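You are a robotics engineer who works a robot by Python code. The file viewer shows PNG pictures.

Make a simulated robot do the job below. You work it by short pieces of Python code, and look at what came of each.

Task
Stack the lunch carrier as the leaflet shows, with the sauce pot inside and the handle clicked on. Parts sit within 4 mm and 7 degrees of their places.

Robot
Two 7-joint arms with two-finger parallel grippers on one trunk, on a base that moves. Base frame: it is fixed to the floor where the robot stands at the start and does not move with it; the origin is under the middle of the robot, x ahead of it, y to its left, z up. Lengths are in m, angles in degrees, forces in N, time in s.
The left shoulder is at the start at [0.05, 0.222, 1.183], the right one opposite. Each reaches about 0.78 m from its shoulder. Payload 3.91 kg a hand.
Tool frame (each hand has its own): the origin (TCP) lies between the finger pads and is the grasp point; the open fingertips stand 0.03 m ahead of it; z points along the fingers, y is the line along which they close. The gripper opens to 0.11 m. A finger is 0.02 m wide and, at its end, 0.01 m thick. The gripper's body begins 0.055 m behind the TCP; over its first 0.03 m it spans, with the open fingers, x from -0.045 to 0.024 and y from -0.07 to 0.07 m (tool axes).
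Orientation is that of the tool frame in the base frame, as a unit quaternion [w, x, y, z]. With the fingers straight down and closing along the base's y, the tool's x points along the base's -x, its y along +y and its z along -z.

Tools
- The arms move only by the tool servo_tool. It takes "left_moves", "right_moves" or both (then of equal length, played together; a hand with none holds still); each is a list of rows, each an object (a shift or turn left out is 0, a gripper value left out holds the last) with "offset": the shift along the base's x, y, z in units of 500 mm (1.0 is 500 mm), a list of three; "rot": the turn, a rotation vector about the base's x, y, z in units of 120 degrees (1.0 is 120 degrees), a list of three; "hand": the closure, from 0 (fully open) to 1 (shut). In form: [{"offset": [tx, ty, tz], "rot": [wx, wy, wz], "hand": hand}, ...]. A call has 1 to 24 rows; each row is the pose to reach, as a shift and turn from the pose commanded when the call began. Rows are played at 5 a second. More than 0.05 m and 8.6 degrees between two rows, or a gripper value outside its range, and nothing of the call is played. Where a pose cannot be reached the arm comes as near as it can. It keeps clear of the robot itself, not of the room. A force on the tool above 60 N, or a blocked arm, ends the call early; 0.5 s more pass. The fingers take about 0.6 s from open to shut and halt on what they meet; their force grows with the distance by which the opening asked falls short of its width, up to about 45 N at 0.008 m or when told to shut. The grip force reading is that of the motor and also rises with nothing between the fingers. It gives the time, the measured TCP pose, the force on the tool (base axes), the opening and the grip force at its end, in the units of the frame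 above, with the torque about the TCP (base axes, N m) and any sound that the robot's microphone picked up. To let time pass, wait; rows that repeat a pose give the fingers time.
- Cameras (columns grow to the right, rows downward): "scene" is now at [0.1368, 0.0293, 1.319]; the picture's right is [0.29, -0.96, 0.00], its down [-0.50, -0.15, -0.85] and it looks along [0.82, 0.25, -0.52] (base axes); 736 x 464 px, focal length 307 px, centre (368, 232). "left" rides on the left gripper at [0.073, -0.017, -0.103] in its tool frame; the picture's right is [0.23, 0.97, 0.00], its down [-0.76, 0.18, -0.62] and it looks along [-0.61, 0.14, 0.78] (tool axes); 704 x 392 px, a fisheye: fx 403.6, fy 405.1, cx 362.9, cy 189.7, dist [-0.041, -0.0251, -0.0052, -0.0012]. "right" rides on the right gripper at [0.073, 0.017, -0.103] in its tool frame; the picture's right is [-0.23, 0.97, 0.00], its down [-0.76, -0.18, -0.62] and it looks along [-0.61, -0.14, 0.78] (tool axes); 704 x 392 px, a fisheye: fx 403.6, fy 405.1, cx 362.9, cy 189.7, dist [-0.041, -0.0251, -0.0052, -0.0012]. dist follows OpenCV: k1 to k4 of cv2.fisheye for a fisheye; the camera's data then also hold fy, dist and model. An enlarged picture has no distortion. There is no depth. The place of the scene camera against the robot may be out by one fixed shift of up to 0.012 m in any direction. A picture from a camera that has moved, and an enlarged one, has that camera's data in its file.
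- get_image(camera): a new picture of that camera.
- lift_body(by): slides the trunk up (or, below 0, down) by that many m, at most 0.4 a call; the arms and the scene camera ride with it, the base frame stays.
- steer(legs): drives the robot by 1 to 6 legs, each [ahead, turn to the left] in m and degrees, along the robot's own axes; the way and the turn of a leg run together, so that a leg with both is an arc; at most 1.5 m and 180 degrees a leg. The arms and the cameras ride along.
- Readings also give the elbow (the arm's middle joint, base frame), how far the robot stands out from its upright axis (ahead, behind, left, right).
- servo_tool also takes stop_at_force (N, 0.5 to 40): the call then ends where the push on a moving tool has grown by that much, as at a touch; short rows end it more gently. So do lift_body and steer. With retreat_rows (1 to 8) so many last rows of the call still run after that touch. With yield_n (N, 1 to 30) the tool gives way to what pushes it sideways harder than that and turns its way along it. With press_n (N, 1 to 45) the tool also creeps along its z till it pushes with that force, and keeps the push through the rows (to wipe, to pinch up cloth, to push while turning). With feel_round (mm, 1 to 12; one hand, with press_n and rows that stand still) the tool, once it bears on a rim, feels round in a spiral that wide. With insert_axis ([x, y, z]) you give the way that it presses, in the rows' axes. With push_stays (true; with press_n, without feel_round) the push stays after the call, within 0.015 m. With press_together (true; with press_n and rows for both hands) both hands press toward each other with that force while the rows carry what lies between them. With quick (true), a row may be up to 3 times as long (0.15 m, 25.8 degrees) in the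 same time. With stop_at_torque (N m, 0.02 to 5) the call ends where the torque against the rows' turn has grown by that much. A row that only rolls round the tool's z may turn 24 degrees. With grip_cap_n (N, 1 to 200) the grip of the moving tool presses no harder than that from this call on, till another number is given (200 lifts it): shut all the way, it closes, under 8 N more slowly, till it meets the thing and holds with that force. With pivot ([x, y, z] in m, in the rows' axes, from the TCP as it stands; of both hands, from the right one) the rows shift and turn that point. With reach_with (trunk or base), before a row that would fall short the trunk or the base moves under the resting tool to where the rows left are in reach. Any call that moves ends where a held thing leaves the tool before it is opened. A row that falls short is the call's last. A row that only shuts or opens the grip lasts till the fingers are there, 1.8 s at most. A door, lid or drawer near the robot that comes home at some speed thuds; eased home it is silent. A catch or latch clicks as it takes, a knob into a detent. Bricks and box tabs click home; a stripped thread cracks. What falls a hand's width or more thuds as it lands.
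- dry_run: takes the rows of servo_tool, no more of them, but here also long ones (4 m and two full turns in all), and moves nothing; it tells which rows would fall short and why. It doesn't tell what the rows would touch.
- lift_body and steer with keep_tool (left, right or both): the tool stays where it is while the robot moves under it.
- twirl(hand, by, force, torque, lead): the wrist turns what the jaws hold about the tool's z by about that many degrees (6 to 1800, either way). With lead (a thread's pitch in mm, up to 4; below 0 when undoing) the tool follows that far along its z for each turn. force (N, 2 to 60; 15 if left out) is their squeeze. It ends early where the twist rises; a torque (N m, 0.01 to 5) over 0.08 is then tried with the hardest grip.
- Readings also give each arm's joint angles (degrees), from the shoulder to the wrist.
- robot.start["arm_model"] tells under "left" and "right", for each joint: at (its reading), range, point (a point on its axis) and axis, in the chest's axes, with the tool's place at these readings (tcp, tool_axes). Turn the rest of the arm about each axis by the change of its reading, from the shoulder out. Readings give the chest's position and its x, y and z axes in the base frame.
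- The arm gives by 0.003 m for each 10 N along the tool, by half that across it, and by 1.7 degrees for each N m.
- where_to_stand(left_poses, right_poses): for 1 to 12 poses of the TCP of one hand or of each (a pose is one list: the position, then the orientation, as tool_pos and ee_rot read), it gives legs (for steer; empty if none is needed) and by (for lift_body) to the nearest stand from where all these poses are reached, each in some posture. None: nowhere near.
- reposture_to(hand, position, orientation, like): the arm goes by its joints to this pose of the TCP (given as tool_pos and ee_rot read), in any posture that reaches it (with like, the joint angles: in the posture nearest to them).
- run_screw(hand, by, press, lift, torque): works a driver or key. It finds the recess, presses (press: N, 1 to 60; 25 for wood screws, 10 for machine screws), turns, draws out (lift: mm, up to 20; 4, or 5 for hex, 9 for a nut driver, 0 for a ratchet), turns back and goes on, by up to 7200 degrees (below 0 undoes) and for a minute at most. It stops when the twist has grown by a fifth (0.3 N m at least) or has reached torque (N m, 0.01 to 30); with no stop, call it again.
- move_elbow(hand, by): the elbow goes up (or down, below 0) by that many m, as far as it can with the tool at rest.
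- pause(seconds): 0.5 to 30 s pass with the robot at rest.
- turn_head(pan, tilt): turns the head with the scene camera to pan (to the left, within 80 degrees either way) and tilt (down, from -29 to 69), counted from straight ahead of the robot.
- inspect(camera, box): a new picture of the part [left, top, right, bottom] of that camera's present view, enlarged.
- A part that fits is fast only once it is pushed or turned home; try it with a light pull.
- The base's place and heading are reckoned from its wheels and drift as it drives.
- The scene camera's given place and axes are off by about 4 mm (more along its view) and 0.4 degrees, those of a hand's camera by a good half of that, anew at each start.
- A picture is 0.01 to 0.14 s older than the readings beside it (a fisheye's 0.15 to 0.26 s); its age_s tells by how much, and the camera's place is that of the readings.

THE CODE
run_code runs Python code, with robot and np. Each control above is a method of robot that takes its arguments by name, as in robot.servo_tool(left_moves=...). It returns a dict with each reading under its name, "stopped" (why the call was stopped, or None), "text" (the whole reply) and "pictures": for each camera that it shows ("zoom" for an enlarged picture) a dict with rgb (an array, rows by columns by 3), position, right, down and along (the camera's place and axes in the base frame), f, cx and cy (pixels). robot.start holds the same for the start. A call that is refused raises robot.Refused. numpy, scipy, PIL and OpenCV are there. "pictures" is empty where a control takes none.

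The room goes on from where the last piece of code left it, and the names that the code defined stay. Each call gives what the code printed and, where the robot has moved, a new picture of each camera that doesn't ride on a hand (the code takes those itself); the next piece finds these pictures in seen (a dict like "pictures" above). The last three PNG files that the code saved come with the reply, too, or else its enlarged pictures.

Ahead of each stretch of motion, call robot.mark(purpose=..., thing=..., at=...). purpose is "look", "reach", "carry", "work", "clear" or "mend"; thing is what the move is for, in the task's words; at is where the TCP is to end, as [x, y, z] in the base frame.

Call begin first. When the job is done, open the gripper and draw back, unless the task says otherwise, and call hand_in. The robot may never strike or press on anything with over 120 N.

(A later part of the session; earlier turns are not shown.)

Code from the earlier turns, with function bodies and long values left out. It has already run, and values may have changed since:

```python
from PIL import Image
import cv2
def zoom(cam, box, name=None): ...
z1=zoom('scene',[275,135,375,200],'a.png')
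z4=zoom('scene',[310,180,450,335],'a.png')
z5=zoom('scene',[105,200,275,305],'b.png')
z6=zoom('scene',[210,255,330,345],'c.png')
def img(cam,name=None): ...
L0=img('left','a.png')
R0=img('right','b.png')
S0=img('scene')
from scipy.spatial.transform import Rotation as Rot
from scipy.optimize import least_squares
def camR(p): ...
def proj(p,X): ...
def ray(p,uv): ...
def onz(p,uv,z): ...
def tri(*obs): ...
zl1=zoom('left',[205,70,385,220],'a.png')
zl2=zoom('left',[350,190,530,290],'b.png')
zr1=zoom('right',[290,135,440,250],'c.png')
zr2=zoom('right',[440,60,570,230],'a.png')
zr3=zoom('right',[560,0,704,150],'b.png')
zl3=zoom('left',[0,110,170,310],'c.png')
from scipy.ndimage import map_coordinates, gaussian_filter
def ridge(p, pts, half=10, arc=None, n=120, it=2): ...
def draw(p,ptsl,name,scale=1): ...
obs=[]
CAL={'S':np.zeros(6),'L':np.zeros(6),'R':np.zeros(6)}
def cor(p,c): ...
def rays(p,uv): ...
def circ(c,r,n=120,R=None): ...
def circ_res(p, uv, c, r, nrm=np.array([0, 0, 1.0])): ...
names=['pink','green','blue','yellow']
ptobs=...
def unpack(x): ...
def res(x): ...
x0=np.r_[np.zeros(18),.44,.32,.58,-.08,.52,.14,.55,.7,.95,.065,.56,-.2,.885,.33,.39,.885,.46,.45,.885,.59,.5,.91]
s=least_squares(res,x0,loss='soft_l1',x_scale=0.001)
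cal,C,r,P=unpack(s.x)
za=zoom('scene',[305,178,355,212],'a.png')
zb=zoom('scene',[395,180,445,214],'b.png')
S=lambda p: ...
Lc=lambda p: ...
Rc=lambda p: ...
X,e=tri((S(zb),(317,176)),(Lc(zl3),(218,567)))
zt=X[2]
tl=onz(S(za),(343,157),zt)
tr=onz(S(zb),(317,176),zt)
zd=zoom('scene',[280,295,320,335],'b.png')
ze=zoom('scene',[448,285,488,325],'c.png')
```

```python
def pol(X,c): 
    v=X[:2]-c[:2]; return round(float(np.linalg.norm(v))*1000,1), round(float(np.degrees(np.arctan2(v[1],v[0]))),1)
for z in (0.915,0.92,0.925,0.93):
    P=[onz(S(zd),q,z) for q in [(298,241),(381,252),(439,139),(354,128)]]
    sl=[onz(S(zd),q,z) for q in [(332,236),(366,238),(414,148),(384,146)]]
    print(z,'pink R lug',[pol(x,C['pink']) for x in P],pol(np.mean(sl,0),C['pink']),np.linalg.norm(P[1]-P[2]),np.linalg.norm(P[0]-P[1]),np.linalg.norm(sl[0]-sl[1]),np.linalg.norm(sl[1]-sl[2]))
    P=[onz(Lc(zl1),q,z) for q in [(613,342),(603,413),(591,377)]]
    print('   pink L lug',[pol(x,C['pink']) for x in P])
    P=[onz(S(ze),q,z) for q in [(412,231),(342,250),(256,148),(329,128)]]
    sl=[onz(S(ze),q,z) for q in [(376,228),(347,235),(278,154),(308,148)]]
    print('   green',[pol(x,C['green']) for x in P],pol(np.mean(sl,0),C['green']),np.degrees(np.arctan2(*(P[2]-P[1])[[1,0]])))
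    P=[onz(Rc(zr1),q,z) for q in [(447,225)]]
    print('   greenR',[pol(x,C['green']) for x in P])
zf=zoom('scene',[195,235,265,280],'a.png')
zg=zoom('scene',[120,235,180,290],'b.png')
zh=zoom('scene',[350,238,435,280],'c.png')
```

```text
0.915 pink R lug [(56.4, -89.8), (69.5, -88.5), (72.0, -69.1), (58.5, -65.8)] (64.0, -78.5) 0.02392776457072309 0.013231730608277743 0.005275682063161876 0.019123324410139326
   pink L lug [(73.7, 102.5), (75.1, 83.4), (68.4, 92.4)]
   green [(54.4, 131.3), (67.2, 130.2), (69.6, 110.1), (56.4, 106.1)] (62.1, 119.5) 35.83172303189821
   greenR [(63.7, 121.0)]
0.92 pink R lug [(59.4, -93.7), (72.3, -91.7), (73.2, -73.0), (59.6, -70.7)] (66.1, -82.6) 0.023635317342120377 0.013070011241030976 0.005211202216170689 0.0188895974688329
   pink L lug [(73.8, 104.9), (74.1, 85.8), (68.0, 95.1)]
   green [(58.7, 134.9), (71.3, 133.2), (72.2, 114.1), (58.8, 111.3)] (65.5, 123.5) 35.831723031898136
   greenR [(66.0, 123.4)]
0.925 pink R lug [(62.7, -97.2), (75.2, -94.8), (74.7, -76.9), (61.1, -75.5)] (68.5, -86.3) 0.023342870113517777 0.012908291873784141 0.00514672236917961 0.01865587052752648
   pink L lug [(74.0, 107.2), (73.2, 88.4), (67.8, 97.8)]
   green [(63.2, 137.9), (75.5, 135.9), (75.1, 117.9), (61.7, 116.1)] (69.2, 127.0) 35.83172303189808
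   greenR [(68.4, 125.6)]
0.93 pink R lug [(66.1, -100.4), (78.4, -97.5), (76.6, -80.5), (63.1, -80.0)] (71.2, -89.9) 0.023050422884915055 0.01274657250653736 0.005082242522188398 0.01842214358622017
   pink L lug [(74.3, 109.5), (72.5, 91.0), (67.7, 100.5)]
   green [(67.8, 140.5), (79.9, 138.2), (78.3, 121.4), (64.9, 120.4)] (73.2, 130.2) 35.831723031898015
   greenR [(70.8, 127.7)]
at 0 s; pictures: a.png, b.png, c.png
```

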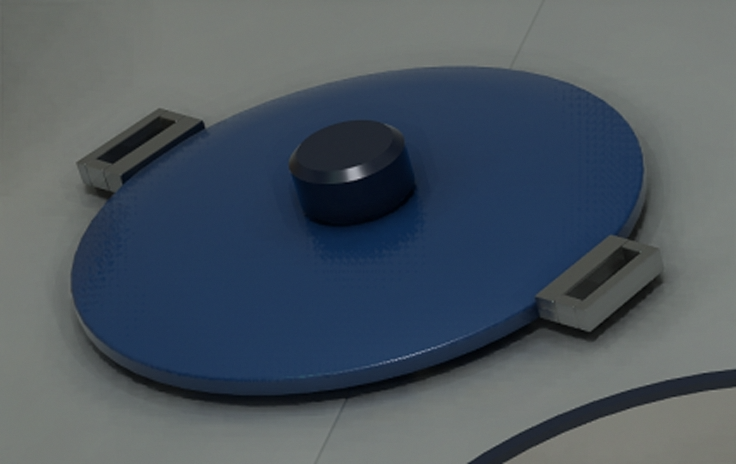

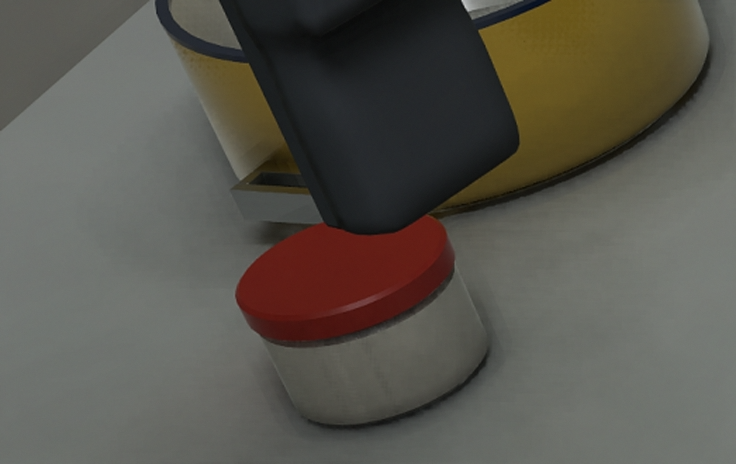

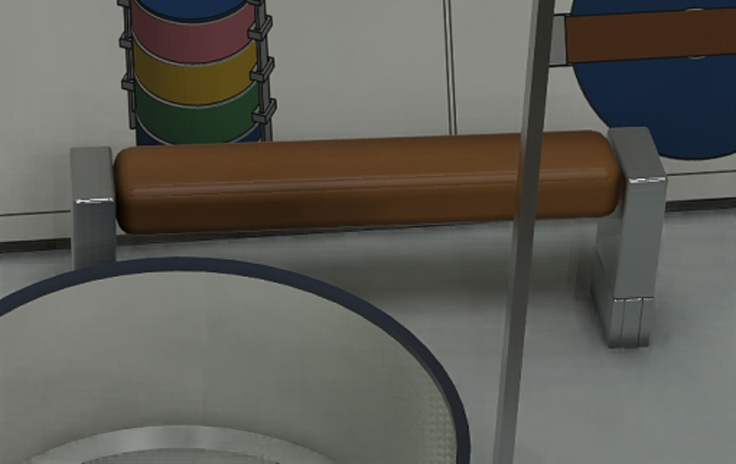

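```python
ZT=0.900
tn=np.array([np.cos(np.radians(21.1)),np.sin(np.radians(21.1))]); tv=np.array([-tn[1],tn[0]])
uv_=lambda X:(round(float(X[:2]@tn),3),round(float(X[:2]@tv),3),round(float(X[2]),3))
print('corners',[uv_(onz(S(S0),q,ZT)) for q in [(182.5,367),(577,342),(46,305),(478,214),(215,298)]])
print('leaflet foot',[uv_(onz(S(z4),q,ZT)) for q in [(72,256),(612,223)]])
print('panels top',[uv_(onz(S(S0),q,ZT-0.03)) for q in [(78,317),(525,357)]])
print('panel floor', uv_(onz(Rc(R0),(336,28),0)), uv_(onz(Lc(L0),(192,13),0)),uv_(onz(Lc(L0),(203,47),0)), uv_(onz(Rc(zr3),(100,97),0)),uv_(onz(S(S0),(222,410),0)),uv_(onz(S(S0),(435,398),0)))
# lid
for z in (0.906,0.908,0.910,0.912):
    a=np.mean([onz(S(zf),q,z) for q in [(77,162),(161,109),(204,122),(120,177)]],0); b=np.mean([onz(S(zf),q,z) for q in [(536,295),(613,235),(662,250),(587,313)]],0)
    a2=onz(Lc(zl2),(405,393),z); b2=onz(Lc(zl2),(66,311),z)
    print('lid',z,a,b,(a+b)/2,np.linalg.norm(a-b),np.degrees(np.arctan2(*(a-b)[[1,0]])),a2,b2,np.degrees(np.arctan2(*(a2-b2)[[1,0]])))
print('knob',tri((S(zf),(348,146)),(Lc(zl2),(243.5,383)),(Rc(zr3),(426,516))))
print('knob dia',np.linalg.norm(onz(Lc(zl2),(209,378),0.924)-onz(Lc(zl2),(279,378),0.924)))
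# sauce
for z in (0.93,0.935,0.94,0.945):
    print('sauce',z,onz(S(zg),(342,263),z))
print(onz(S(zg),(385,370),ZT))
# yellow lug
print('ylug',[pol(onz(S(zg),q,0.9215),C['yellow']) for q in [(231,188),(310,193),(270,160)]],np.degrees(np.arctan2(*(onz(S(zg),(231,188),0.9215)-onz(S(zg),(310,193),0.9215))[[1,0]])))
# handle
f1=onz(S(zh),(611,348),ZT); f2=onz(S(zh),(648,347),ZT); f3=onz(S(zh),(591,293),ZT); print('foot',f1,f2,f3,np.linalg.norm(f1-f2),np.linalg.norm(f1-f3))
print('foot R', onz(Rc(zr2),(97,561),ZT),onz(Rc(zr2),(117,552),ZT))
for z in (0.94,0.945,0.95,0.955):
    a=np.mean([onz(S(zh),q,z) for q in [(71,148),(111,147),(115,200),(74,201)]],0); b=np.mean([onz(S(zh),q,z) for q in [(608,128),(648,127),(667,178),(627,179)]],0)
    print('handle',z,a,b,(a+b)/2,np.linalg.norm(a-b),np.degrees(np.arctan2(*(a-b)[[1,0]])),onz(S(zh),(667,178),z))
print('leaflet top',tri((S(z1),(0,0)),(S(z1),(5,5)))[0] if False else '')
```

```text
corners [(0.451, 0.251, 0.9), (0.45, -0.385, 0.9), (0.606, 0.568, 0.9), (0.902, -0.391, 0.9), (0.602, 0.253, 0.9)]
leaflet foot [(0.697, 0.141, 0.9), (0.708, -0.276, 0.9)]
panels top [(0.601, 0.521, 0.87), (0.449, -0.303, 0.87)]
panel floor (0.525, -0.358, 0.0) (0.523, -0.359, 0.0) (0.656, -0.354, -0.0) (0.63, 0.544, 0.0) (0.896, 0.553, 0.0) (0.88, -0.361, 0.0)
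lid 0.906 [0.5999 0.5798 0.906 ] [0.5873 0.4476 0.906 ] [0.5936 0.5137 0.906 ] 0.1327702957714473 84.5635941890154 [0.5996 0.5786 0.906 ] [0.5869 0.4449 0.906 ] 84.54975596966283
lid 0.908 [0.5977 0.5772 0.908 ] [0.5852 0.4456 0.908 ] [0.5914 0.5114 0.908 ] 0.13213517618730308 84.56359418901536 [0.5976 0.5774 0.908 ] [0.5849 0.4444 0.908 ] 84.54975596966287
lid 0.91 [0.5954 0.5746 0.91  ] [0.583  0.4437 0.91  ] [0.5892 0.5091 0.91  ] 0.13150005660315886 84.56359418901538 [0.5956 0.5762 0.91  ] [0.583  0.4439 0.91  ] 84.54975596966287
lid 0.912 [0.5932 0.572  0.912 ] [0.5808 0.4417 0.912 ] [0.587  0.5068 0.912 ] 0.13086493701901455 84.56359418901543 [0.5936 0.5749 0.912 ] [0.5811 0.4434 0.912 ] 84.54975596966287
knob (array([0.5891, 0.5094, 0.9253]), [0.0008119710341168946, 0.0004743440574754224, 0.0003654411707991645])
knob dia 0.024689043003319113
sauce 0.93 [0.4835 0.6248 0.93  ]
sauce 0.935 [0.4791 0.6174 0.935 ]
sauce 0.94 [0.4746 0.6099 0.94  ]
sauce 0.945 [0.4701 0.6024 0.945 ]
[0.4795 0.621  0.9   ]
ylug [(72.3, -178.8), (71.9, -161.0), (59.6, -180.0)] 101.10366292812915
foot [0.6656 0.0797 0.9   ] [0.6687 0.0708 0.9   ] [0.6865 0.088  0.9   ] 0.009363164004294808 0.022484665801055327
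foot R [0.6694 0.072  0.9   ] [0.6665 0.0805 0.9   ]
handle 0.94 [0.6463 0.2098 0.94  ] [0.6948 0.081  0.94  ] [0.6706 0.1454 0.94  ] 0.13760985876138698 110.60816937971998 [0.6858 0.0723 0.94  ]
handle 0.945 [0.6396 0.2075 0.945 ] [0.6874 0.0804 0.945 ] [0.6635 0.1439 0.945 ] 0.13581850887381727 110.60816937971998 [0.6786 0.0719 0.945 ]
handle 0.95 [0.6329 0.2052 0.95  ] [0.6801 0.0798 0.95  ] [0.6565 0.1425 0.95  ] 0.13402715898624756 110.60816937971997 [0.6714 0.0714 0.95  ]
handle 0.955 [0.6262 0.203  0.955 ] [0.6728 0.0792 0.955 ] [0.6495 0.1411 0.955 ] 0.13223580909867794 110.60816937971997 [0.6642 0.0709 0.955 ]
leaflet top
at 0 s; pictures: none, as the robot has not moved
```

```python
def dirv(a): a=np.radians(a); return np.array([np.cos(a),np.sin(a),0.])
def Rdown(psi):
    x=dirv(psi); z=np.array([0,0,-1.]); return np.c_[x,np.cross(z,x),z]
def quat(R): q=Rot.from_matrix(R).as_quat(); return [float(q[3]),float(q[0]),float(q[1]),float(q[2])]
def q2R(q): return Rot.from_quat([q[1],q[2],q[3],q[0]]).as_matrix()
def pose(p,psi): return [float(v) for v in p]+quat(Rdown(psi))
def wz(p,z): return np.array([p[0],p[1],z])
B0=np.array([0.5418,0.1557,0.9]); 
plc=B0-0.0585*dirv(11.35)
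Lp=[(wz(C['yellow']+.0585*dirv(281),.955),191),(wz(plc,1.2),101.35),(wz(plc,1.06),101.35),(np.array([.476,.613,.94]),160),(wz(B0,1.2),123),(wz(B0,1.05),123),(wz(C['pink']+.0585*dirv(186),.955),96),(np.array([.589,.51,.94]),174.5),(wz(B0,1.18),191.35)]
Rp=[(wz(C['green']+.0585*dirv(215.5),.955),-54.5),(wz(plc,1.2),-78.65),(wz(plc,1.01),-78.65),(np.array([.654,.142,.96]),-69.4),(np.array([.654,.142,1.1]),-69.4),(wz(B0,1.22),-78.65)]
r=robot.where_to_stand(left_poses=[pose(*a) for a in Lp],right_poses=[pose(*a) for a in Rp]); print(r['text'])
# leaflet lean
a=onz(S(z4),(72,256),ZT); b=onz(S(z4),(612,223),ZT); w=np.linalg.norm(a-b)
for z in (1.1,1.13,1.15,1.17,1.19):
    a=onz(S(S0),(272,128),z); b=onz(S(S0),(457,124),z); print(z,uv_(a),uv_(b),np.linalg.norm(a-b),w)
```

```text
legs: None
by: None
1.1 (1.144, 0.214, 1.1) (1.153, -0.38, 1.1) 0.593913618896514 0.4178007739829056
1.13 (1.009, 0.183, 1.13) (1.017, -0.331, 1.13) 0.5144054866732287 0.4178007739829056
1.15 (0.919, 0.163, 1.15) (0.926, -0.298, 1.15) 0.46140006519103804 0.4178007739829056
1.17 (0.829, 0.143, 1.17) (0.835, -0.265, 1.17) 0.4083946437088475 0.4178007739829056
1.19 (0.739, 0.123, 1.19) (0.745, -0.233, 1.19) 0.3553892222266569 0.4178007739829056
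at 0 s; pictures: scene
```

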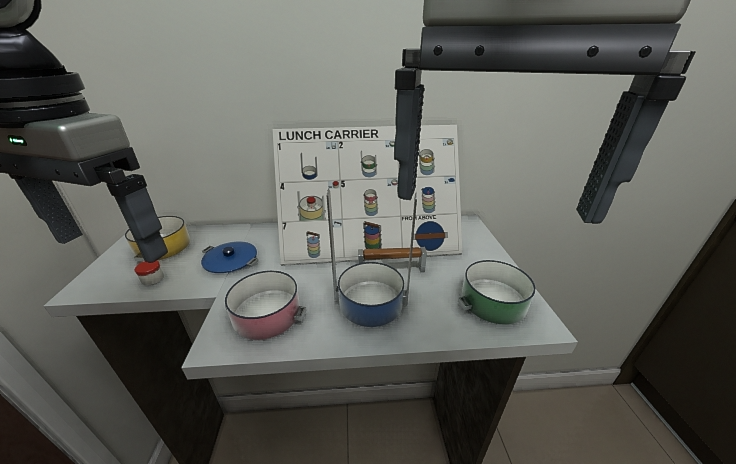

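```python
for i,a in enumerate(Lp):
    print('L',i,robot.where_to_stand(left_poses=[pose(*a)])['text'].replace('\n',' '))
for i,a in enumerate(Rp):
    print('R',i,robot.where_to_stand(right_poses=[pose(*a)])['text'].replace('\n',' '))
print('Lall',robot.where_to_stand(left_poses=[pose(*a) for a in Lp])['text'])
print('Rall',robot.where_to_stand(right_poses=[pose(*a) for a in Rp])['text'])
```

```text
L 0 legs: [[0.0, 18.4], [0.2372, 0.0], [0.0, -18.4]] by: 0.0
L 1 legs: [[0.075, 0.0]] by: 0.0
L 2 legs: [] by: 0.0
L 3 legs: [[0.0, 45.0], [0.1061, 0.0], [0.0, -45.0]] by: 0.0
L 4 legs: [[0.075, 0.0]] by: 0.0
L 5 legs: [[0.075, 0.0]] by: 0.0
L 6 legs: [] by: 0.0
L 7 legs: [[0.0, 26.6], [0.1677, 0.0], [0.0, -26.6]] by: 0.0
L 8 legs: [[0.075, 0.0]] by: 0.0
R 0 legs: [[0.075, 0.0]] by: 0.0
R 1 legs: [[0.0, 26.6], [0.1677, 0.0], [0.0, -26.6]] by: 0.0
R 2 legs: [[0.0, 45.0], [0.1061, 0.0], [0.0, -45.0]] by: 0.0
R 3 legs: [[0.0, 33.7], [0.2704, 0.0], [0.0, -33.7]] by: 0.0
R 4 legs: [[0.0, 33.7], [0.2704, 0.0], [0.0, -33.7]] by: 0.0
R 5 legs: [[0.0, 45.0], [0.2121, 0.0], [0.0, -45.0]] by: 0.0
Lall legs: [[0.0, 63.4], [0.1677, 0.0], [0.0, -78.4]]
by: 0.0
Rall legs: [[0.0, 33.7], [0.2704, 0.0], [0.0, -33.7]]
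by: 0.0
at 0 s; pictures: scene
```

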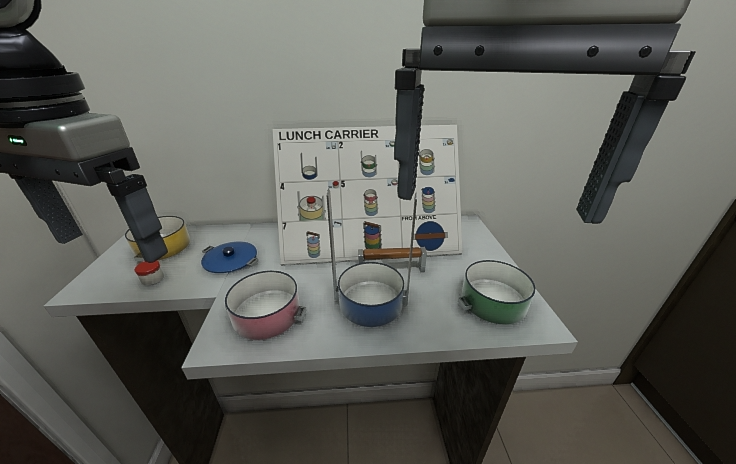

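```python
AM=robot.start['arm_model']
def fk(hand,q):
    m=AM[hand]; R=np.eye(3); t=np.zeros(3); pts=[]
    for a0,pt,ax,qq in zip(m['at'],m['point'],m['axis'],q):
        pt=np.array(pt); ax=np.array(ax)/np.linalg.norm(ax)
        pts.append(R@pt+t)
        Ri=Rot.from_rotvec(ax*np.radians(qq-a0)).as_matrix()
        t=t+R@(pt-Ri@pt); R=R@Ri
    return R@np.array(m['tcp'])+t, R@np.array(m['tool_axes']).T, np.array(pts)
def ik(hand,p,R,q0):
    m=AM[hand]; lo,hi=np.array(m['range']).T; mid=(lo+hi)/2; half=(hi-lo)/2
    def f(q):
        P,RR,_=fk(hand,q)
        return np.r_[(P-p)*1000,Rot.from_matrix(RR@R.T).as_rotvec()*300,0.5*((q-mid)/half)**4,(q-q0)*0.001]
    s=least_squares(f,np.clip(q0,lo+1,hi-1),bounds=(lo,hi),max_nfev=60)
    return s.x,np.linalg.norm(s.fun[:6]),np.minimum(s.x-lo,hi-s.x).min()
def Rz(a): return Rot.from_euler('z',a,degrees=True).as_matrix()
def test(x0,y0,h,zc=1.1835):
    print('stand',x0,y0,h,zc,'u',uv_(np.array([x0,y0,0])))
    for hand,PP in (('left',Lp),('right',Rp)):
        q=np.array(AM[hand]['at'])
        for p,psi in PP:
            pl=Rz(-h)@(p-[x0,y0,zc]); 
            q,e,mg=ik(hand,pl,Rdown(psi-h),q)
            print(hand,pl.round(3),psi,q.round(0),round(e,1),round(mg),fk(hand,q)[2][3].round(2))
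test(.14,.11,6)
test(.17,.12,5)
```

```text
stand 0.14 0.11 6 1.1835 u (0.17, 0.052, 0.0)
left [ 0.504  0.478 -0.228] 191 [-62. 134.  21.  62. 134. -62.  -2.] 0.0 4 [0.25 0.43 0.08]
left [ 0.346 -0.002  0.016] 101.35 [-55. 147.  90. 112. 124. -88.  -4.] 79.7 0 [0.26 0.37 0.15]
left [ 0.346 -0.002 -0.123] 101.35 [-66. 147.  80. 121. 108. -75.   0.] 73.9 0 [0.29 0.37 0.1 ]
left [ 0.387  0.465 -0.244] 160 [-40. 107.  19.  97. 101. -67. -13.] 0.0 26 [0.12 0.51 0.06]
left [0.404 0.003 0.016] 123 [-59. 147.  90. 104. 119. -90.  11.] 88.8 0 [0.27 0.37 0.13]
left [ 0.404  0.003 -0.133] 123 [-66. 147.  75. 113. 107. -73.  13.] 81.7 0 [0.29 0.37 0.1 ]
left [ 0.284  0.185 -0.228] 96 [-53. 136.  39. 140.  91. -56.  -7.] 0.0 4 [0.24 0.42 0.12]
left [ 0.488  0.351 -0.244] 174.5 [-60. 136.  29.  85. 120. -57.   9.] 0.0 6 [0.25 0.42 0.1 ]
left [ 0.404  0.003 -0.004] 191.35 [-62. 147.  90. 106. 116. -89.  80.] 85.8 0 [0.28 0.37 0.12]
right [ 0.404 -0.255 -0.228] -54.5 [ 123.   25. -147.  138. -120.   52. -172.] 165.1 0 [ 0.29 -0.34  0.13]
right [ 0.346 -0.002  0.016] -78.65 [ 102.   10.  -62.  102.  -72.  115. -172.] 38.0 0 [ 0.34 -0.26  0.07]
right [ 0.346 -0.002 -0.173] -78.65 [  92.   16.  -89.  115.  -90.   92. -172.] 34.4 0 [ 0.34 -0.28  0.01]
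right [ 0.515 -0.022 -0.224] -69.4 [ 124.   -3. -147.  106.  -94.   26. -172.] 140.1 0 [ 0.31 -0.2   0.15]
right [ 0.515 -0.022 -0.083] -69.4 [ 110.   16.  -98.  107.  -90.   82. -172.] 184.4 0 [ 0.33 -0.28  0.1 ]
right [0.404 0.003 0.036] -78.65 [ 103.    9.  -63.   96.  -75.  115. -172.] 83.5 0 [ 0.34 -0.25  0.07]
stand 0.17 0.12 5 1.1835 u (0.202, 0.051, 0.0)
left [ 0.465  0.479 -0.229] 191 [-54. 125.  22.  75. 123. -62.   6.] 0.0 12 [0.21 0.46 0.09]
left [ 0.315 -0.003  0.016] 101.35 [-52. 147.  90. 115. 127. -87.   0.] 75.9 0 [0.26 0.37 0.16]
left [ 0.315 -0.003 -0.123] 101.35 [-66. 147.  81. 126. 109. -75.   6.] 72.1 0 [0.29 0.37 0.1 ]
left [ 0.348  0.464 -0.244] 160 [-18.  89.   9. 105.  87. -81. -10.] 0.0 34 [ 0.07  0.52 -0.01]
left [0.373 0.003 0.016] 123 [-57. 147.  90. 108. 122. -90.  15.] 81.2 0 [0.27 0.37 0.14]
left [ 0.373  0.003 -0.133] 123 [-66. 147.  77. 118. 107. -74.  19.] 75.0 0 [0.29 0.37 0.1 ]
left [ 0.25   0.183 -0.229] 96 [-50. 139.  36. 144.  90. -53.  -0.] 10.0 0 [0.24 0.41 0.14]
left [ 0.451  0.352 -0.244] 174.5 [-54. 131.  26.  95. 114. -55.  15.] 0.0 12 [0.23 0.44 0.1 ]
left [ 0.373  0.003 -0.004] 191.35 [-60. 147.  90. 110. 119. -89.  85.] 78.5 0 [0.28 0.37 0.13]
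right [ 0.377 -0.255 -0.229] -54.5 [ 124.   25. -147.  142. -119.   53. -172.] 155.3 0 [ 0.29 -0.34  0.14]
right [ 0.315 -0.003  0.016] -78.65 [ 102.   10.  -62.  105.  -69.  115. -172.] 18.9 0 [ 0.34 -0.26  0.07]
right [ 0.315 -0.003 -0.174] -78.65 [  89.   16.  -86.  118.  -90.   94. -172.] 17.4 0 [ 0.34 -0.28 -0.  ]
right [ 0.484 -0.02  -0.224] -69.4 [ 126.   -4. -147.  110.  -93.   25. -172.] 127.1 0 [ 0.3  -0.19  0.16]
right [ 0.484 -0.02  -0.083] -69.4 [  97.   15.  -80.  108.  -90.  100. -172.] 168.2 0 [ 0.34 -0.28  0.04]
right [0.373 0.003 0.036] -78.65 [ 104.    9.  -62.   99.  -72.  115. -172.] 64.5 0 [ 0.34 -0.25  0.08]
at 0 s; pictures: none, as the robot has not moved
```

```python
Rp=[(wz(C['green']+.0585*dirv(215.5),1.03),125.5),(wz(C['green']+.0585*dirv(215.5),.955),125.5),(wz(C['green']+.0585*dirv(215.5),1.1),125.5),(wz(plc,1.2),101.35),(wz(plc,1.01),101.35),(wz(plc,1.2),101.35),(np.array([.654,.142,1.2]),110.6),(np.array([.654,.142,.96]),110.6),(np.array([.654,.142,1.22]),110.6),(wz(B0,1.22),101.35)]
yg=C['yellow']+.0585*dirv(281); pg=C['pink']+.0585*dirv(186)
Lp=[(wz(yg,1.03),191),(wz(yg,.955),191),(wz(yg,1.08),191),(wz(plc,1.2),101.35),(wz(plc,1.06),101.35),(wz(plc,1.2),101.35),(np.array([.476,.613,1.0]),160),(np.array([.476,.613,.94]),160),(wz(B0,1.2),123),(wz(B0,1.05),123),(wz(B0,1.2),123),(wz(pg,.955),96),(wz(plc,1.2),101.35),(wz(plc,1.11),101.35),(np.array([.589,.51,.94]),174.5),(wz(B0,1.18),191.35)]
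st=robot.start
def rowto(hand,p,R,ref=None):
    ref=ref or st
    p0=np.array(ref[hand+'_tool_pos']); R0_=q2R(ref[hand+'_ee_rot'])
    return {'offset':list((p-p0)/0.5),'rot':list(np.degrees(Rot.from_matrix(R@R0_.T).as_rotvec())/120)}
def emu(x0,y0,h):
    T=lambda p:Rz(-h)@(p-[x0,y0,0])
    rows=[rowto('right',T(p),Rdown(psi-h)) for p,psi in Rp]
    print(robot.dry_run(right_moves=rows)['text'])
    rows=[rowto('left',T(p),Rdown(psi-h)) for p,psi in Lp]
    rr=[rowto('right',np.array([.35,-.25,1.2]),Rdown(120))]*len(rows)
    try: print(robot.dry_run(left_moves=rows,right_moves=rr)['text'])
    except Exception as e: print(e)
emu(.15,.11,6)
```

```text
every row is in reach
row 16 goes too far
at 0 s; pictures: scene
```

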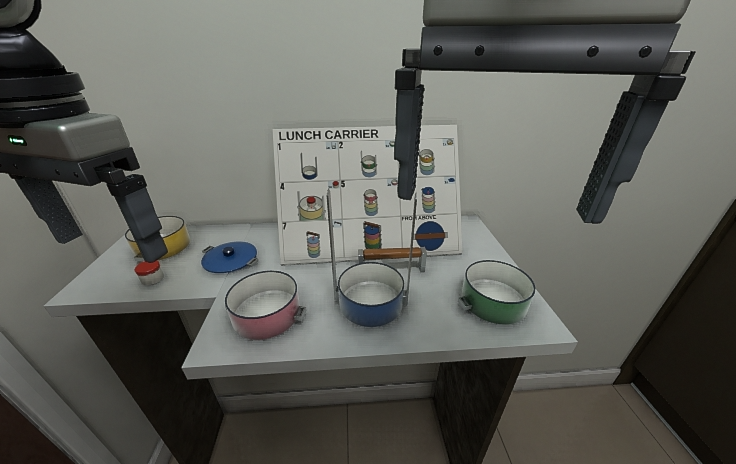

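```python
def emu(x0,y0,h,right=True):
    print('--- stand',x0,y0,h,uv_(np.array([x0,y0,0])))
    T=lambda p:Rz(-h)@(p-[x0,y0,0])
    if right:
        rows=[rowto('right',T(p),Rdown(psi-h)) for p,psi in Rp]
        print('R',robot.dry_run(right_moves=rows)['text'])
    for LL in (Lp[:14],[Lp[0],Lp[3],Lp[12],Lp[14],Lp[15]]):
        rows=[rowto('left',T(p),Rdown(psi-h)) for p,psi in LL]
        rr=[rowto('right',np.array([.35,-.3,1.2]),Rdown(150))]*len(rows)
        try: print('L',robot.dry_run(left_moves=rows,right_moves=rr)['text'])
        except Exception as e: print(e)
emu(.15,.11,6)
emu(.15,.11,0)
emu(.2,0.0,0)
emu(.19,0.06,3)
```

```text
--- stand 0.15 0.11 6 (0.18, 0.049, 0.0)
R every row is in reach
L left hand would fall short: row 4, 5, 6, 7, 9, 10, 11, 12, 13, 14 (row 4: joint 2 at its end (1 is at the shoulder); short by 0.109 m and 18.0 degrees; no clear posture reaches the last pose from here; it does with the base 0.1 m ahead and 0.0 to the left; it does with the tool turned by [-3.0, 30.0, 0.0] degrees about the base axes; with reach_with the robot looks for a place from which the rows are in reach)
L left hand would fall short: row 2, 3, 4, 5 (row 2: joint 2 at its end (1 is at the shoulder); short by 0.114 m and 19.0 degrees; no clear posture reaches the last pose from here; it does with the base -0.1 m ahead and 0.0 to the left; it does with the tool turned by [-1.0, 15.0, 0.0] degrees about the base axes; with reach_with the robot looks for a place from which the rows are in reach)
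--- stand 0.15 0.11 0 (0.18, 0.049, 0.0)
R every row is in reach
L left hand would fall short: row 4, 5, 6, 7, 9, 10, 11, 12, 13, 14 (row 4: joint 2 at its end (1 is at the shoulder); short by 0.065 m and 11.0 degrees; no clear posture reaches the last pose from here; it does with the base 0.1 m ahead and 0.0 to the left; it does with the tool turned by [-6.0, 29.0, 0.0] degrees about the base axes; with reach_with the robot looks for a place from which the rows are in reach)
L left hand would fall short: row 2, 3, 4, 5 (row 2: joint 2 at its end (1 is at the shoulder); short by 0.071 m and 12.0 degrees; no clear posture reaches the last pose from here; it does with the base -0.1 m ahead and 0.0 to the left; it does with the tool turned by [-12.0, 8.0, 0.0] degrees about the base axes; with reach_with the robot looks for a place from which the rows are in reach)
--- stand 0.2 0.0 0 (0.187, -0.072, 0.0)
R right hand would fall short: row 7, 9 (row 7: the arm would meet the robot's body; short by 0.02 m and 1.0 degrees; another posture of the arm reaches the last pose; with reach_with the robot looks for a place from which the rows are in reach)
L left hand would fall short: row 12, 13 (row 12: joint 4 at its end (1 is at the shoulder); short by 0.132 m and 11.0 degrees; another posture of the arm reaches the last pose; with reach_with the robot looks for a place from which the rows are in reach)
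L every row is in reach
--- stand 0.19 0.06 3 (0.199, -0.012, 0.0)
R every row is in reach
L left hand would fall short: row 4, 5, 6, 9, 10, 11, 12, 13, 14 (row 4: joint 2 at its end (1 is at the shoulder); short by 0.022 m and 4.0 degrees; the last pose is in reach with the trunk moved by -0.15 m; with reach_with the robot looks for a place from which the rows are in reach)
L left hand would fall short: row 2, 3, 5 (row 2: joint 2 at its end (1 is at the shoulder); short by 0.023 m and 4.0 degrees; no clear posture reaches the last pose from here; it does with the base -0.1 m ahead and 0.0 to the left; it does with the tool turned by [-15.0, -2.0, 0.0] degrees about the base axes; with reach_with the robot looks for a place from which the rows are in reach)
at 0 s; pictures: scene
```

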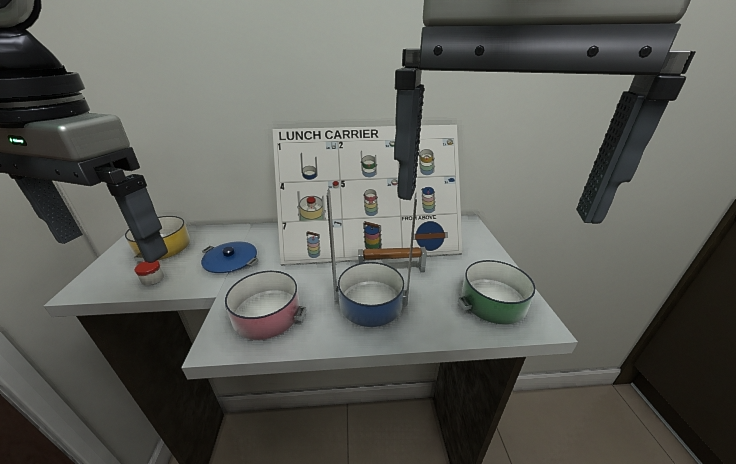

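```python
def test(x0,y0,h,zc=1.1835,hands=('left','right')):
    print('stand',x0,y0,h,zc,'u',uv_(np.array([x0,y0,0])))
    for hand,PP,q in (('left',Lp,np.array([85,50,-110,75,130,-80,0.])),('right',Rp,np.array(AM['right']['at']))):
        if hand not in hands: continue
        for p,psi in PP:
            pl=Rz(-h)@(p-[x0,y0,zc]); 
            q,e,mg=ik(hand,pl,Rdown(psi-h),q)
            w=robot.where_to_stand(**{hand+'_poses':[pose(pl+[0,0,zc],psi-h)]})
            print(hand,pl.round(3),psi,q.round(0),round(e,1),round(mg),fk(hand,q)[2][3].round(2),w['text'].replace('\n',' '))
test(.15,.11,5)
```

```text
stand 0.15 0.11 5 1.1835 u (0.18, 0.049, 0.0)
left [ 0.485  0.487 -0.154] 191 [ 101.   64. -100.   67.   95.  -92.    9.] 0.0 23 [0.2  0.48 0.03] legs: [[0.075, 0.0]] by: 0.0
left [ 0.485  0.487 -0.229] 191 [ 86.  64. -92.  67.  91. -84.   9.] 0.0 31 [ 0.2   0.48 -0.01] legs: [[0.075, 0.0]] by: 0.0
left [ 0.485  0.487 -0.103] 191 [ 108.   62. -100.   64.   95.  -98.    8.] 0.0 17 [0.2  0.48 0.04] legs: [[0.075, 0.0]] by: 0.0
left [0.336 0.005 0.016] 101.35 [127.  16. -91.  98. 126. -94.  -1.] 0.0 21 [0.28 0.29 0.17] legs: [[0.0, 45.0], [-0.1061, 0.0], [0.0, -45.0]] by: 0.0
left [ 0.336  0.005 -0.123] 101.35 [112.  17. -98. 111. 109. -81.   7.] 0.0 33 [0.32 0.29 0.1 ] legs: [[-0.075, 0.0]] by: 0.0
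left [0.336 0.005 0.016] 101.35 [127.  16. -91.  98. 126. -94.  -1.] 0.0 21 [0.28 0.29 0.17] legs: [[0.0, 45.0], [-0.1061, 0.0], [0.0, -45.0]] by: 0.0
left [ 0.369  0.473 -0.184] 160 [ 85.  87. -83. 101.  90. -91. -12.] 0.0 24 [ 0.08  0.52 -0.  ] legs: [] by: 0.0
left [ 0.369  0.473 -0.244] 160 [ 67.  86. -76. 100.  87. -82. -12.] 0.0 33 [ 0.09  0.52 -0.01] legs: [] by: 0.0
left [0.394 0.011 0.016] 123 [124.  15. -94.  87. 123. -97.  11.] 0.0 18 [0.29 0.28 0.16] legs: [[0.0, -15.0]] by: 0.0
left [ 0.394  0.011 -0.133] 123 [ 108.   17. -100.  100.  106.  -83.   18.] 0.0 32 [0.33 0.29 0.09] legs: [] by: 0.0
left [0.394 0.011 0.016] 123 [124.  15. -95.  87. 123. -96.  11.] 0.0 19 [0.29 0.28 0.16] legs: [[0.0, -15.0]] by: 0.0
left [ 0.271  0.191 -0.229] 96 [  90.   61. -100.  143.   82.  -84.   -7.] 0.0 1 [ 0.21  0.47 -0.  ] legs: [] by: 0.0
left [0.336 0.005 0.016] 101.35 [127.  16. -91.  98. 126. -94.  -1.] 0.0 21 [0.28 0.29 0.17] legs: [[0.0, 45.0], [-0.1061, 0.0], [0.0, -45.0]] by: 0.0
left [ 0.336  0.005 -0.073] 101.35 [118.  17. -96. 108. 116. -85.   4.] 0.0 30 [0.31 0.29 0.13] legs: [[0.075, 0.0]] by: 0.0
left [ 0.472  0.36  -0.244] 174.5 [ 86.  61. -94.  89.  88. -82.  17.] 0.0 33 [ 0.21  0.47 -0.01] legs: [] by: 0.0
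left [ 0.394  0.011 -0.004] 191.35 [120.  15. -91.  89. 118. -97.  82.] 0.0 18 [0.3  0.28 0.14] legs: [[0.0, -15.0]] by: 0.0
right [ 0.398 -0.247 -0.154] 125.5 [ 106.   59. -103.  114.  -82.   88.  -66.] 0.0 27 [ 0.21 -0.47  0.04] legs: [] by: 0.0
right [ 0.398 -0.247 -0.229] 125.5 [ 91.  60. -99. 114. -93.  83. -66.] 0.0 30 [ 0.22 -0.47 -0.  ] legs: [] by: 0.0
right [ 0.398 -0.247 -0.083] 125.5 [ 120.   57. -106.  111.  -72.   93.  -68.] 0.0 22 [ 0.21 -0.46  0.08] legs: [] by: 0.0
right [0.336 0.005 0.016] 101.35 [133.  14. -98.  97. -48.  89. -17.] 0.0 26 [ 0.27 -0.28  0.2 ] legs: [] by: 0.0
right [ 0.336  0.005 -0.174] 101.35 [ 106.   14. -102.  111.  -78.   77.   -3.] 0.0 33 [ 0.33 -0.28  0.08] legs: [] by: 0.0
right [0.336 0.005 0.016] 101.35 [129.  14. -93.  97. -52.  92. -15.] 0.0 23 [ 0.28 -0.28  0.18] legs: [] by: 0.0
right [ 0.505 -0.012  0.016] 110.6 [ 123.    2. -108.   53.  -54.   97.  -57.] 0.0 18 [ 0.3  -0.21  0.16] legs: [[0.0, 45.0], [0.1061, 0.0], [0.0, -45.0]] by: 0.0
right [ 0.505 -0.012 -0.224] 110.6 [  93.    9. -102.   70.  -83.   81.  -45.] 0.0 32 [ 0.35 -0.25  0.01] legs: [[0.075, 0.0]] by: 0.0
right [ 0.505 -0.012  0.036] 110.6 [120.   1. -98.  49. -62. 104. -57.] 0.0 11 [ 0.31 -0.21  0.15] legs: [[0.0, 45.0], [0.1061, 0.0], [0.0, -45.0]] by: 0.0
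right [0.394 0.011 0.036] 101.35 [ 133.    9. -103.   80.  -48.   93.  -29.] 0.0 22 [ 0.27 -0.25  0.2 ] legs: [] by: 0.0
at 0 s; pictures: scene
```

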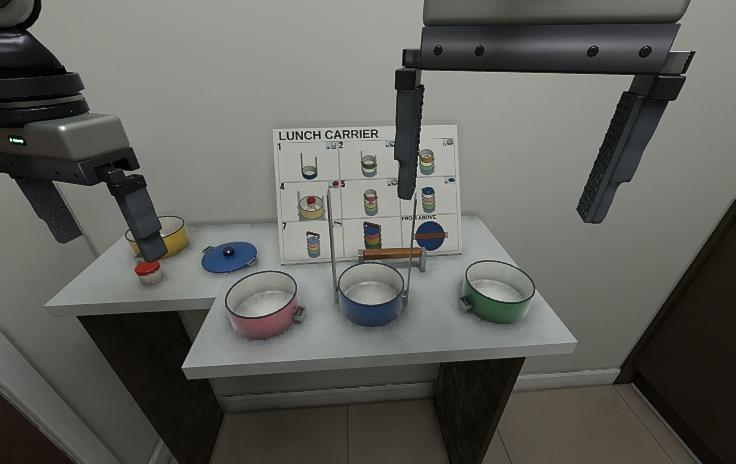

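```python
def test(x0,y0,h,zc=1.1835,hands=('left','right')):
    print('stand',x0,y0,h,zc,'u',uv_(np.array([x0,y0,0])))
    for hand,PP,q in (('left',Lp,np.array([85,50,-110,75,130,-80,0.])),('right',Rp,np.array(AM['right']['at']))):
        if hand not in hands: continue
        for p,psi in PP:
            pl=Rz(-h)@(p-[x0,y0,zc]); 
            q,e,mg=ik(hand,pl,Rdown(psi-h),q)
            print(hand,pl.round(3),psi,q.round(0),round(e,1),round(mg),fk(hand,q)[2][3].round(2))
test(.14,.08,4)
Rp2=Rp
Rp=Rp[:6]+[(np.array([.6,-.03,1.2]),110.6),(np.array([.70,.02,1.08]),110.6),(np.array([.654,.142,1.03]),110.6),(np.array([.654,.142,.96]),110.6),(np.array([.654,.142,1.03]),110.6),(np.array([.70,.02,1.08]),110.6),(np.array([.55,-.1,1.2]),110.6),(wz(B0,1.22),101.35)]
T=lambda p:Rz(-4)@(p-[.14,.08,0])
print(robot.dry_run(right_moves=[rowto('right',T(p),Rdown(psi-4)) for p,psi in Rp])['text'])
```

```text
stand 0.14 0.08 4 1.1835 u (0.159, 0.024, 0.0)
left [ 0.489  0.525 -0.153] 191 [ 100.   62. -100.   57.   94.  -92.    1.] 0.0 23 [0.2  0.48 0.02]
left [ 0.489  0.525 -0.229] 191 [ 86.  62. -91.  57.  91. -85.   1.] 0.0 30 [ 0.21  0.48 -0.01]
left [ 0.489  0.525 -0.103] 191 [ 107.   60. -100.   54.   94.  -98.    0.] 0.0 17 [0.21 0.47 0.04]
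left [0.348 0.04  0.016] 101.35 [129.  22. -95. 100. 127. -94.  -5.] 0.0 21 [0.27 0.32 0.18]
left [ 0.348  0.04  -0.123] 101.35 [ 112.   24. -100.  113.  108.  -82.    4.] 0.0 31 [0.31 0.32 0.1 ]
left [0.348 0.04  0.016] 101.35 [127.  22. -93. 100. 126. -95.  -4.] 0.0 20 [0.28 0.32 0.17]
left [ 0.372  0.508 -0.184] 160 [ 85.  87. -83.  93.  90. -91. -18.] 0.0 24 [ 0.08  0.52 -0.  ]
left [ 0.372  0.508 -0.244] 160 [ 67.  86. -76.  92.  88. -81. -18.] 0.0 34 [ 0.09  0.52 -0.01]
left [0.406 0.047 0.016] 123 [127.  20. -99.  89. 124. -95.   6.] 0.0 20 [0.28 0.31 0.17]
left [ 0.406  0.047 -0.133] 123 [ 108.   23. -101.  102.  106.  -83.   15.] 0.0 32 [0.32 0.32 0.08]
left [0.406 0.047 0.016] 123 [126.  20. -98.  89. 124. -96.   7.] 0.0 19 [0.28 0.31 0.17]
left [ 0.28   0.225 -0.229] 96 [ 87.  69. -97. 141.  82. -85. -15.] 0.0 3 [ 0.18  0.49 -0.01]
left [0.348 0.04  0.016] 101.35 [125.  22. -90. 100. 124. -97.  -3.] 0.0 18 [0.28 0.32 0.16]
left [ 0.348  0.04  -0.073] 101.35 [118.  24. -98. 110. 116. -85.   1.] 0.0 30 [0.3  0.32 0.13]
left [ 0.478  0.398 -0.244] 174.5 [ 85.  63. -93.  83.  89. -82.  11.] 0.0 33 [ 0.2   0.48 -0.01]
left [ 0.406  0.047 -0.004] 191.35 [121.  21. -94.  91. 119. -97.  78.] 0.0 18 [0.3  0.31 0.14]
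right [ 0.414 -0.21  -0.153] 125.5 [ 106.   51. -103.  111.  -81.   86.  -64.] 0.0 29 [ 0.24 -0.44  0.05]
right [ 0.414 -0.21  -0.229] 125.5 [  92.   52. -100.  111.  -92.   82.  -63.] 0.0 33 [ 0.25 -0.44  0.  ]
right [ 0.414 -0.21  -0.083] 125.5 [ 119.   49. -106.  107.  -70.   91.  -66.] 0.0 24 [ 0.23 -0.44  0.1 ]
right [0.348 0.04  0.016] 101.35 [132.   7. -99.  88. -48.  89. -19.] 0.0 26 [ 0.27 -0.24  0.2 ]
right [ 0.348  0.04  -0.174] 101.35 [ 105.    8. -102.  103.  -77.   78.   -5.] 0.0 31 [ 0.34 -0.24  0.07]
right [0.348 0.04  0.016] 101.35 [126.   7. -92.  88. -54.  94. -16.] 0.0 21 [ 0.29 -0.24  0.17]
right [0.517 0.026 0.016] 110.6 [ 119.   -8. -106.   37.  -56.  101.  -62.] 0.0 14 [ 0.31 -0.16  0.14]
right [ 0.517  0.026 -0.224] 110.6 [  91.    0. -100.   59.  -84.   82.  -49.] 0.0 23 [ 0.35 -0.21  0.  ]
right [0.517 0.026 0.036] 110.6 [ 120.  -11. -103.   31.  -59.  106.  -64.] 0.0 9 [ 0.3  -0.15  0.14]
right [0.406 0.047 0.036] 101.35 [ 131.    1. -103.   71.  -47.   94.  -31.] 0.0 21 [ 0.28 -0.21  0.19]
every row is in reach
at 0 s; pictures: scene
```

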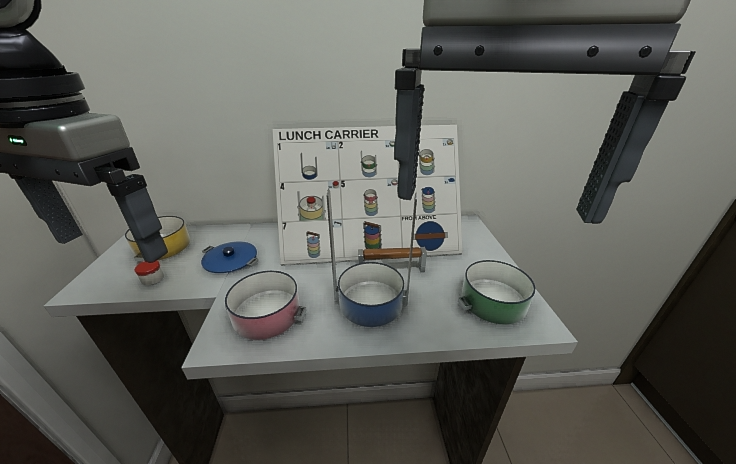

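```python
def show(r,keys=None):
    print(r['text'])
robot.mark(purpose='reach',thing='lunch carrier parts',at=[0.49,0.12,1.258])
r=robot.steer(legs=[[0,31],[0.175,0],[0,-27]]); st=r; show(r)
```

```text
time: 4.5
left_tool_pos: [0.4338, 0.4791, 1.1709]
left_ee_rot: [0.0, -0.032, 0.999, 0.0]
left_ft_force: [0.4, 0.0, 0.2]
left_torque: [0.03, 0.03, 0.03]
left_width: 0.11
left_grasp_force: 0.2
left_joint angles: [10.4, 117.5, 8.9, 115.1, 123.1, -95.2, 26.3]
left_elbow: [0.1624, 0.573, 1.326]
right_tool_pos: [0.4908, 0.1184, 1.2569]
right_ee_rot: [0.0, -0.031, 1.0, 0.002]
right_ft_force: [-0.7, 1.4, -0.5]
right_torque: [-0.02, -0.03, 0.02]
right_width: 0.11
right_grasp_force: 0.1
right_joint angles: [117.1, 9.0, -70.4, 85.9, -62.6, 113.3, -92.6]
right_elbow: [0.4771, -0.1442, 1.3243]
trunk travel left (down, up): [-0.425, 0.057]
robot x, y, heading: [0.1489, 0.0885, 3.6]
stands out: [0.39, 0.293, 0.557, 0.314]
chest position: [0.1504, 0.0874, 1.1822]
chest axes: [[0.998, 0.0635, 0.0], [-0.0635, 0.998, -0.0002], [0.0, 0.0002, 1.0]]
head pan, tilt: [16.8, 31.4]
at 4 s; pictures: scene
```

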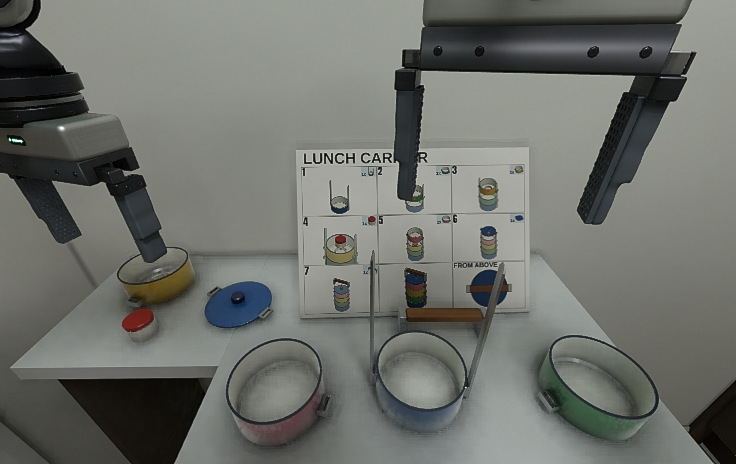

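```python
S1=img('scene'); L1=img('left','a.png'); R1=img('right','b.png')
zlf=zoom('scene',[292,145,536,322],'c.png')
```

```text
at 4 s; pictures: a.png, b.png, c.png
```

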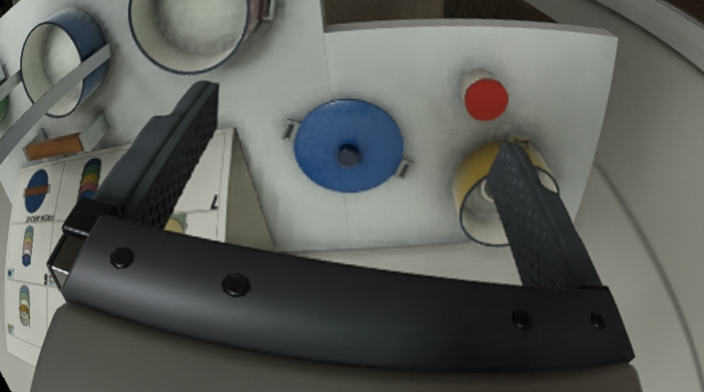

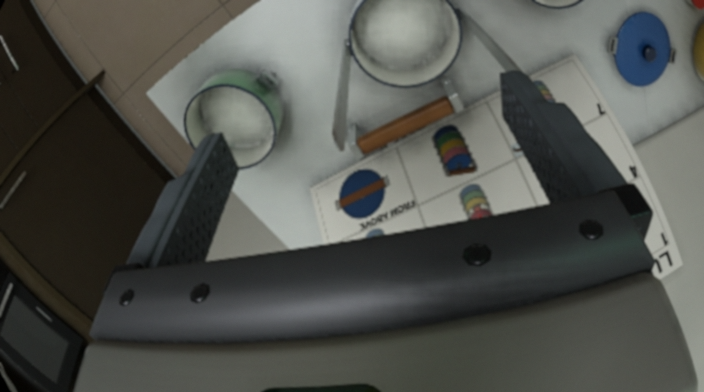

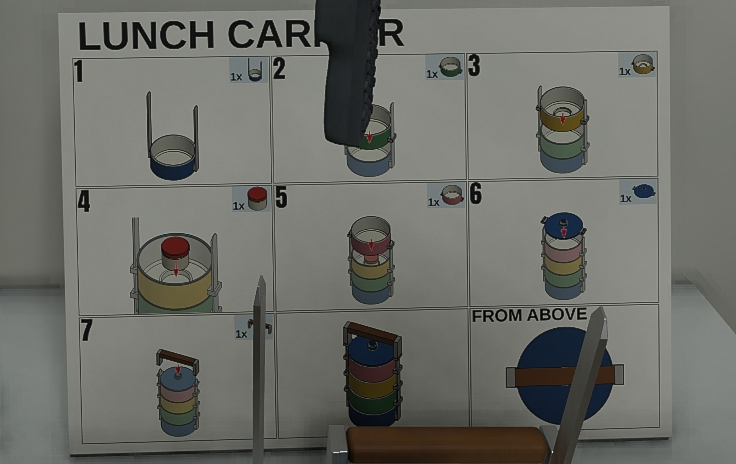

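```python
CN={'scene':'S','left':'L','right':'R'}
RR=0.05855
def zoom_at(cam,full,P,pad=12):
    uv=proj(cor(full,CN[cam]),P); H,W=full['rgb'].shape[:2]
    b=[max(0,uv[:,0].min()-pad),max(0,uv[:,1].min()-pad),min(W,uv[:,0].max()+pad),min(H,uv[:,1].max()+pad)]
    return zoom(cam,[int(round(v)) for v in b])
def ring_obs(p,cn,c,r=None,half=16,mask=None,R=None,maxw=26,n=150):
    # dark-ridge points near the projected circle; robust, two passes
    r=r or RR; pc=cor(p,cn)
    rgb=p['rgb'].astype(float); g=gaussian_filter(rgb[...,:2].mean(2),0.8)
    P=proj(pc,circ(c,r,n,R))
    for it in range(2):
        T=np.roll(P,-1,0)-np.roll(P,1,0); N=np.c_[T[:,1],-T[:,0]]; N/=np.linalg.norm(N,axis=1)[:,None]
        s=np.arange(-half,half+.01,.25); out=[];idx=[]
        for j,(q,nn) in enumerate(zip(P,N)):
            if mask is not None and not mask(q): continue
            xy=q+s[:,None]*nn
            if xy.min()<1 or xy[:,0].max()>g.shape[1]-2 or xy[:,1].max()>g.shape[0]-2: continue
            v=map_coordinates(g,[xy[:,1],xy[:,0]],order=1); i=v.argmin()
            if i==0 or i==len(v)-1: continue
            l=v[:i].max(); rr=v[i:].max()
            if min(l,rr)-v[i]<12: continue
            a=i;b=i
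            while a>0 and v[a]<(l+v[i])/2: a-=1
            while b<len(v)-1 and v[b]<(rr+v[i])/2: b+=1
            if s[b]-s[a]>maxw: continue
            m=q+nn*(s[a]+s[b])/2
            col=rgb[int(round(m[1])),int(round(m[0]))]
            if col[2]-col[0]<7: continue
            out.append(m); idx.append(j)
        out=np.array(out)
        nrm=np.array([0,0,1.]) if R is None else R[:,2]
        f=least_squares(lambda x:circ_res(pc,out,x,r,nrm)*p['f'],c,loss='cauchy',f_scale=1.0,x_scale=1e-3)
        P=proj(pc,circ(f.x,r,n,R))
    ok=np.abs(f.fun)<2
    return out[ok],f.x
obs1=[]; ims=[]
for cam,full,ns in (('scene',S1,names),('left',L1,names[2:]+['pink']),('right',R1,['green','blue'])):
    for n in ns:
        try:
            z=zoom_at(cam,full,circ(C[n],.075))
            uv,c=ring_obs(z,CN[cam],C[n],half=30)
            obs1.append((n,CN[cam],z,uv)); print(cam,n,len(uv),c,(c-C[n])*1000)
            ims.append(cv2.resize(draw(z,[uv],None),(480,400)))
        except Exception as e: print(cam,n,e)
while len(ims)<9: ims.append(ims[0]*0)
Image.fromarray(np.vstack([np.hstack(ims[i:i+3]) for i in (0,3,6)])).save('a.png')
```

```text
scene pink 148 [0.4647 0.3311 0.9552] [3.3489 0.9564 0.1452]
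scene green 150 [ 0.6197 -0.0662  0.9548] [ 3.9065  0.7036 -0.2519]
scene blue 123 [0.5456 0.1569 0.9552] [3.2976 0.8246 0.1854]
scene yellow 78 [0.5831 0.6956 0.9553] [3.3003 0.5161 0.2049]
left blue 101 [0.5447 0.158  0.955 ] [ 2.4153  1.914  -0.0457]
left yellow 75 [0.5839 0.6957 0.954 ] [ 4.0951  0.6601 -1.1052]
left pink 119 [0.465  0.3313 0.9542] [ 3.6603  1.1343 -0.8932]
right green 123 [ 0.6202 -0.0658  0.9545] [ 4.4192  1.161  -0.5625]
right blue 106 [0.5468 0.157  0.9527] [ 4.5146  0.9544 -2.3239]
at 4 s; pictures: a.png
```

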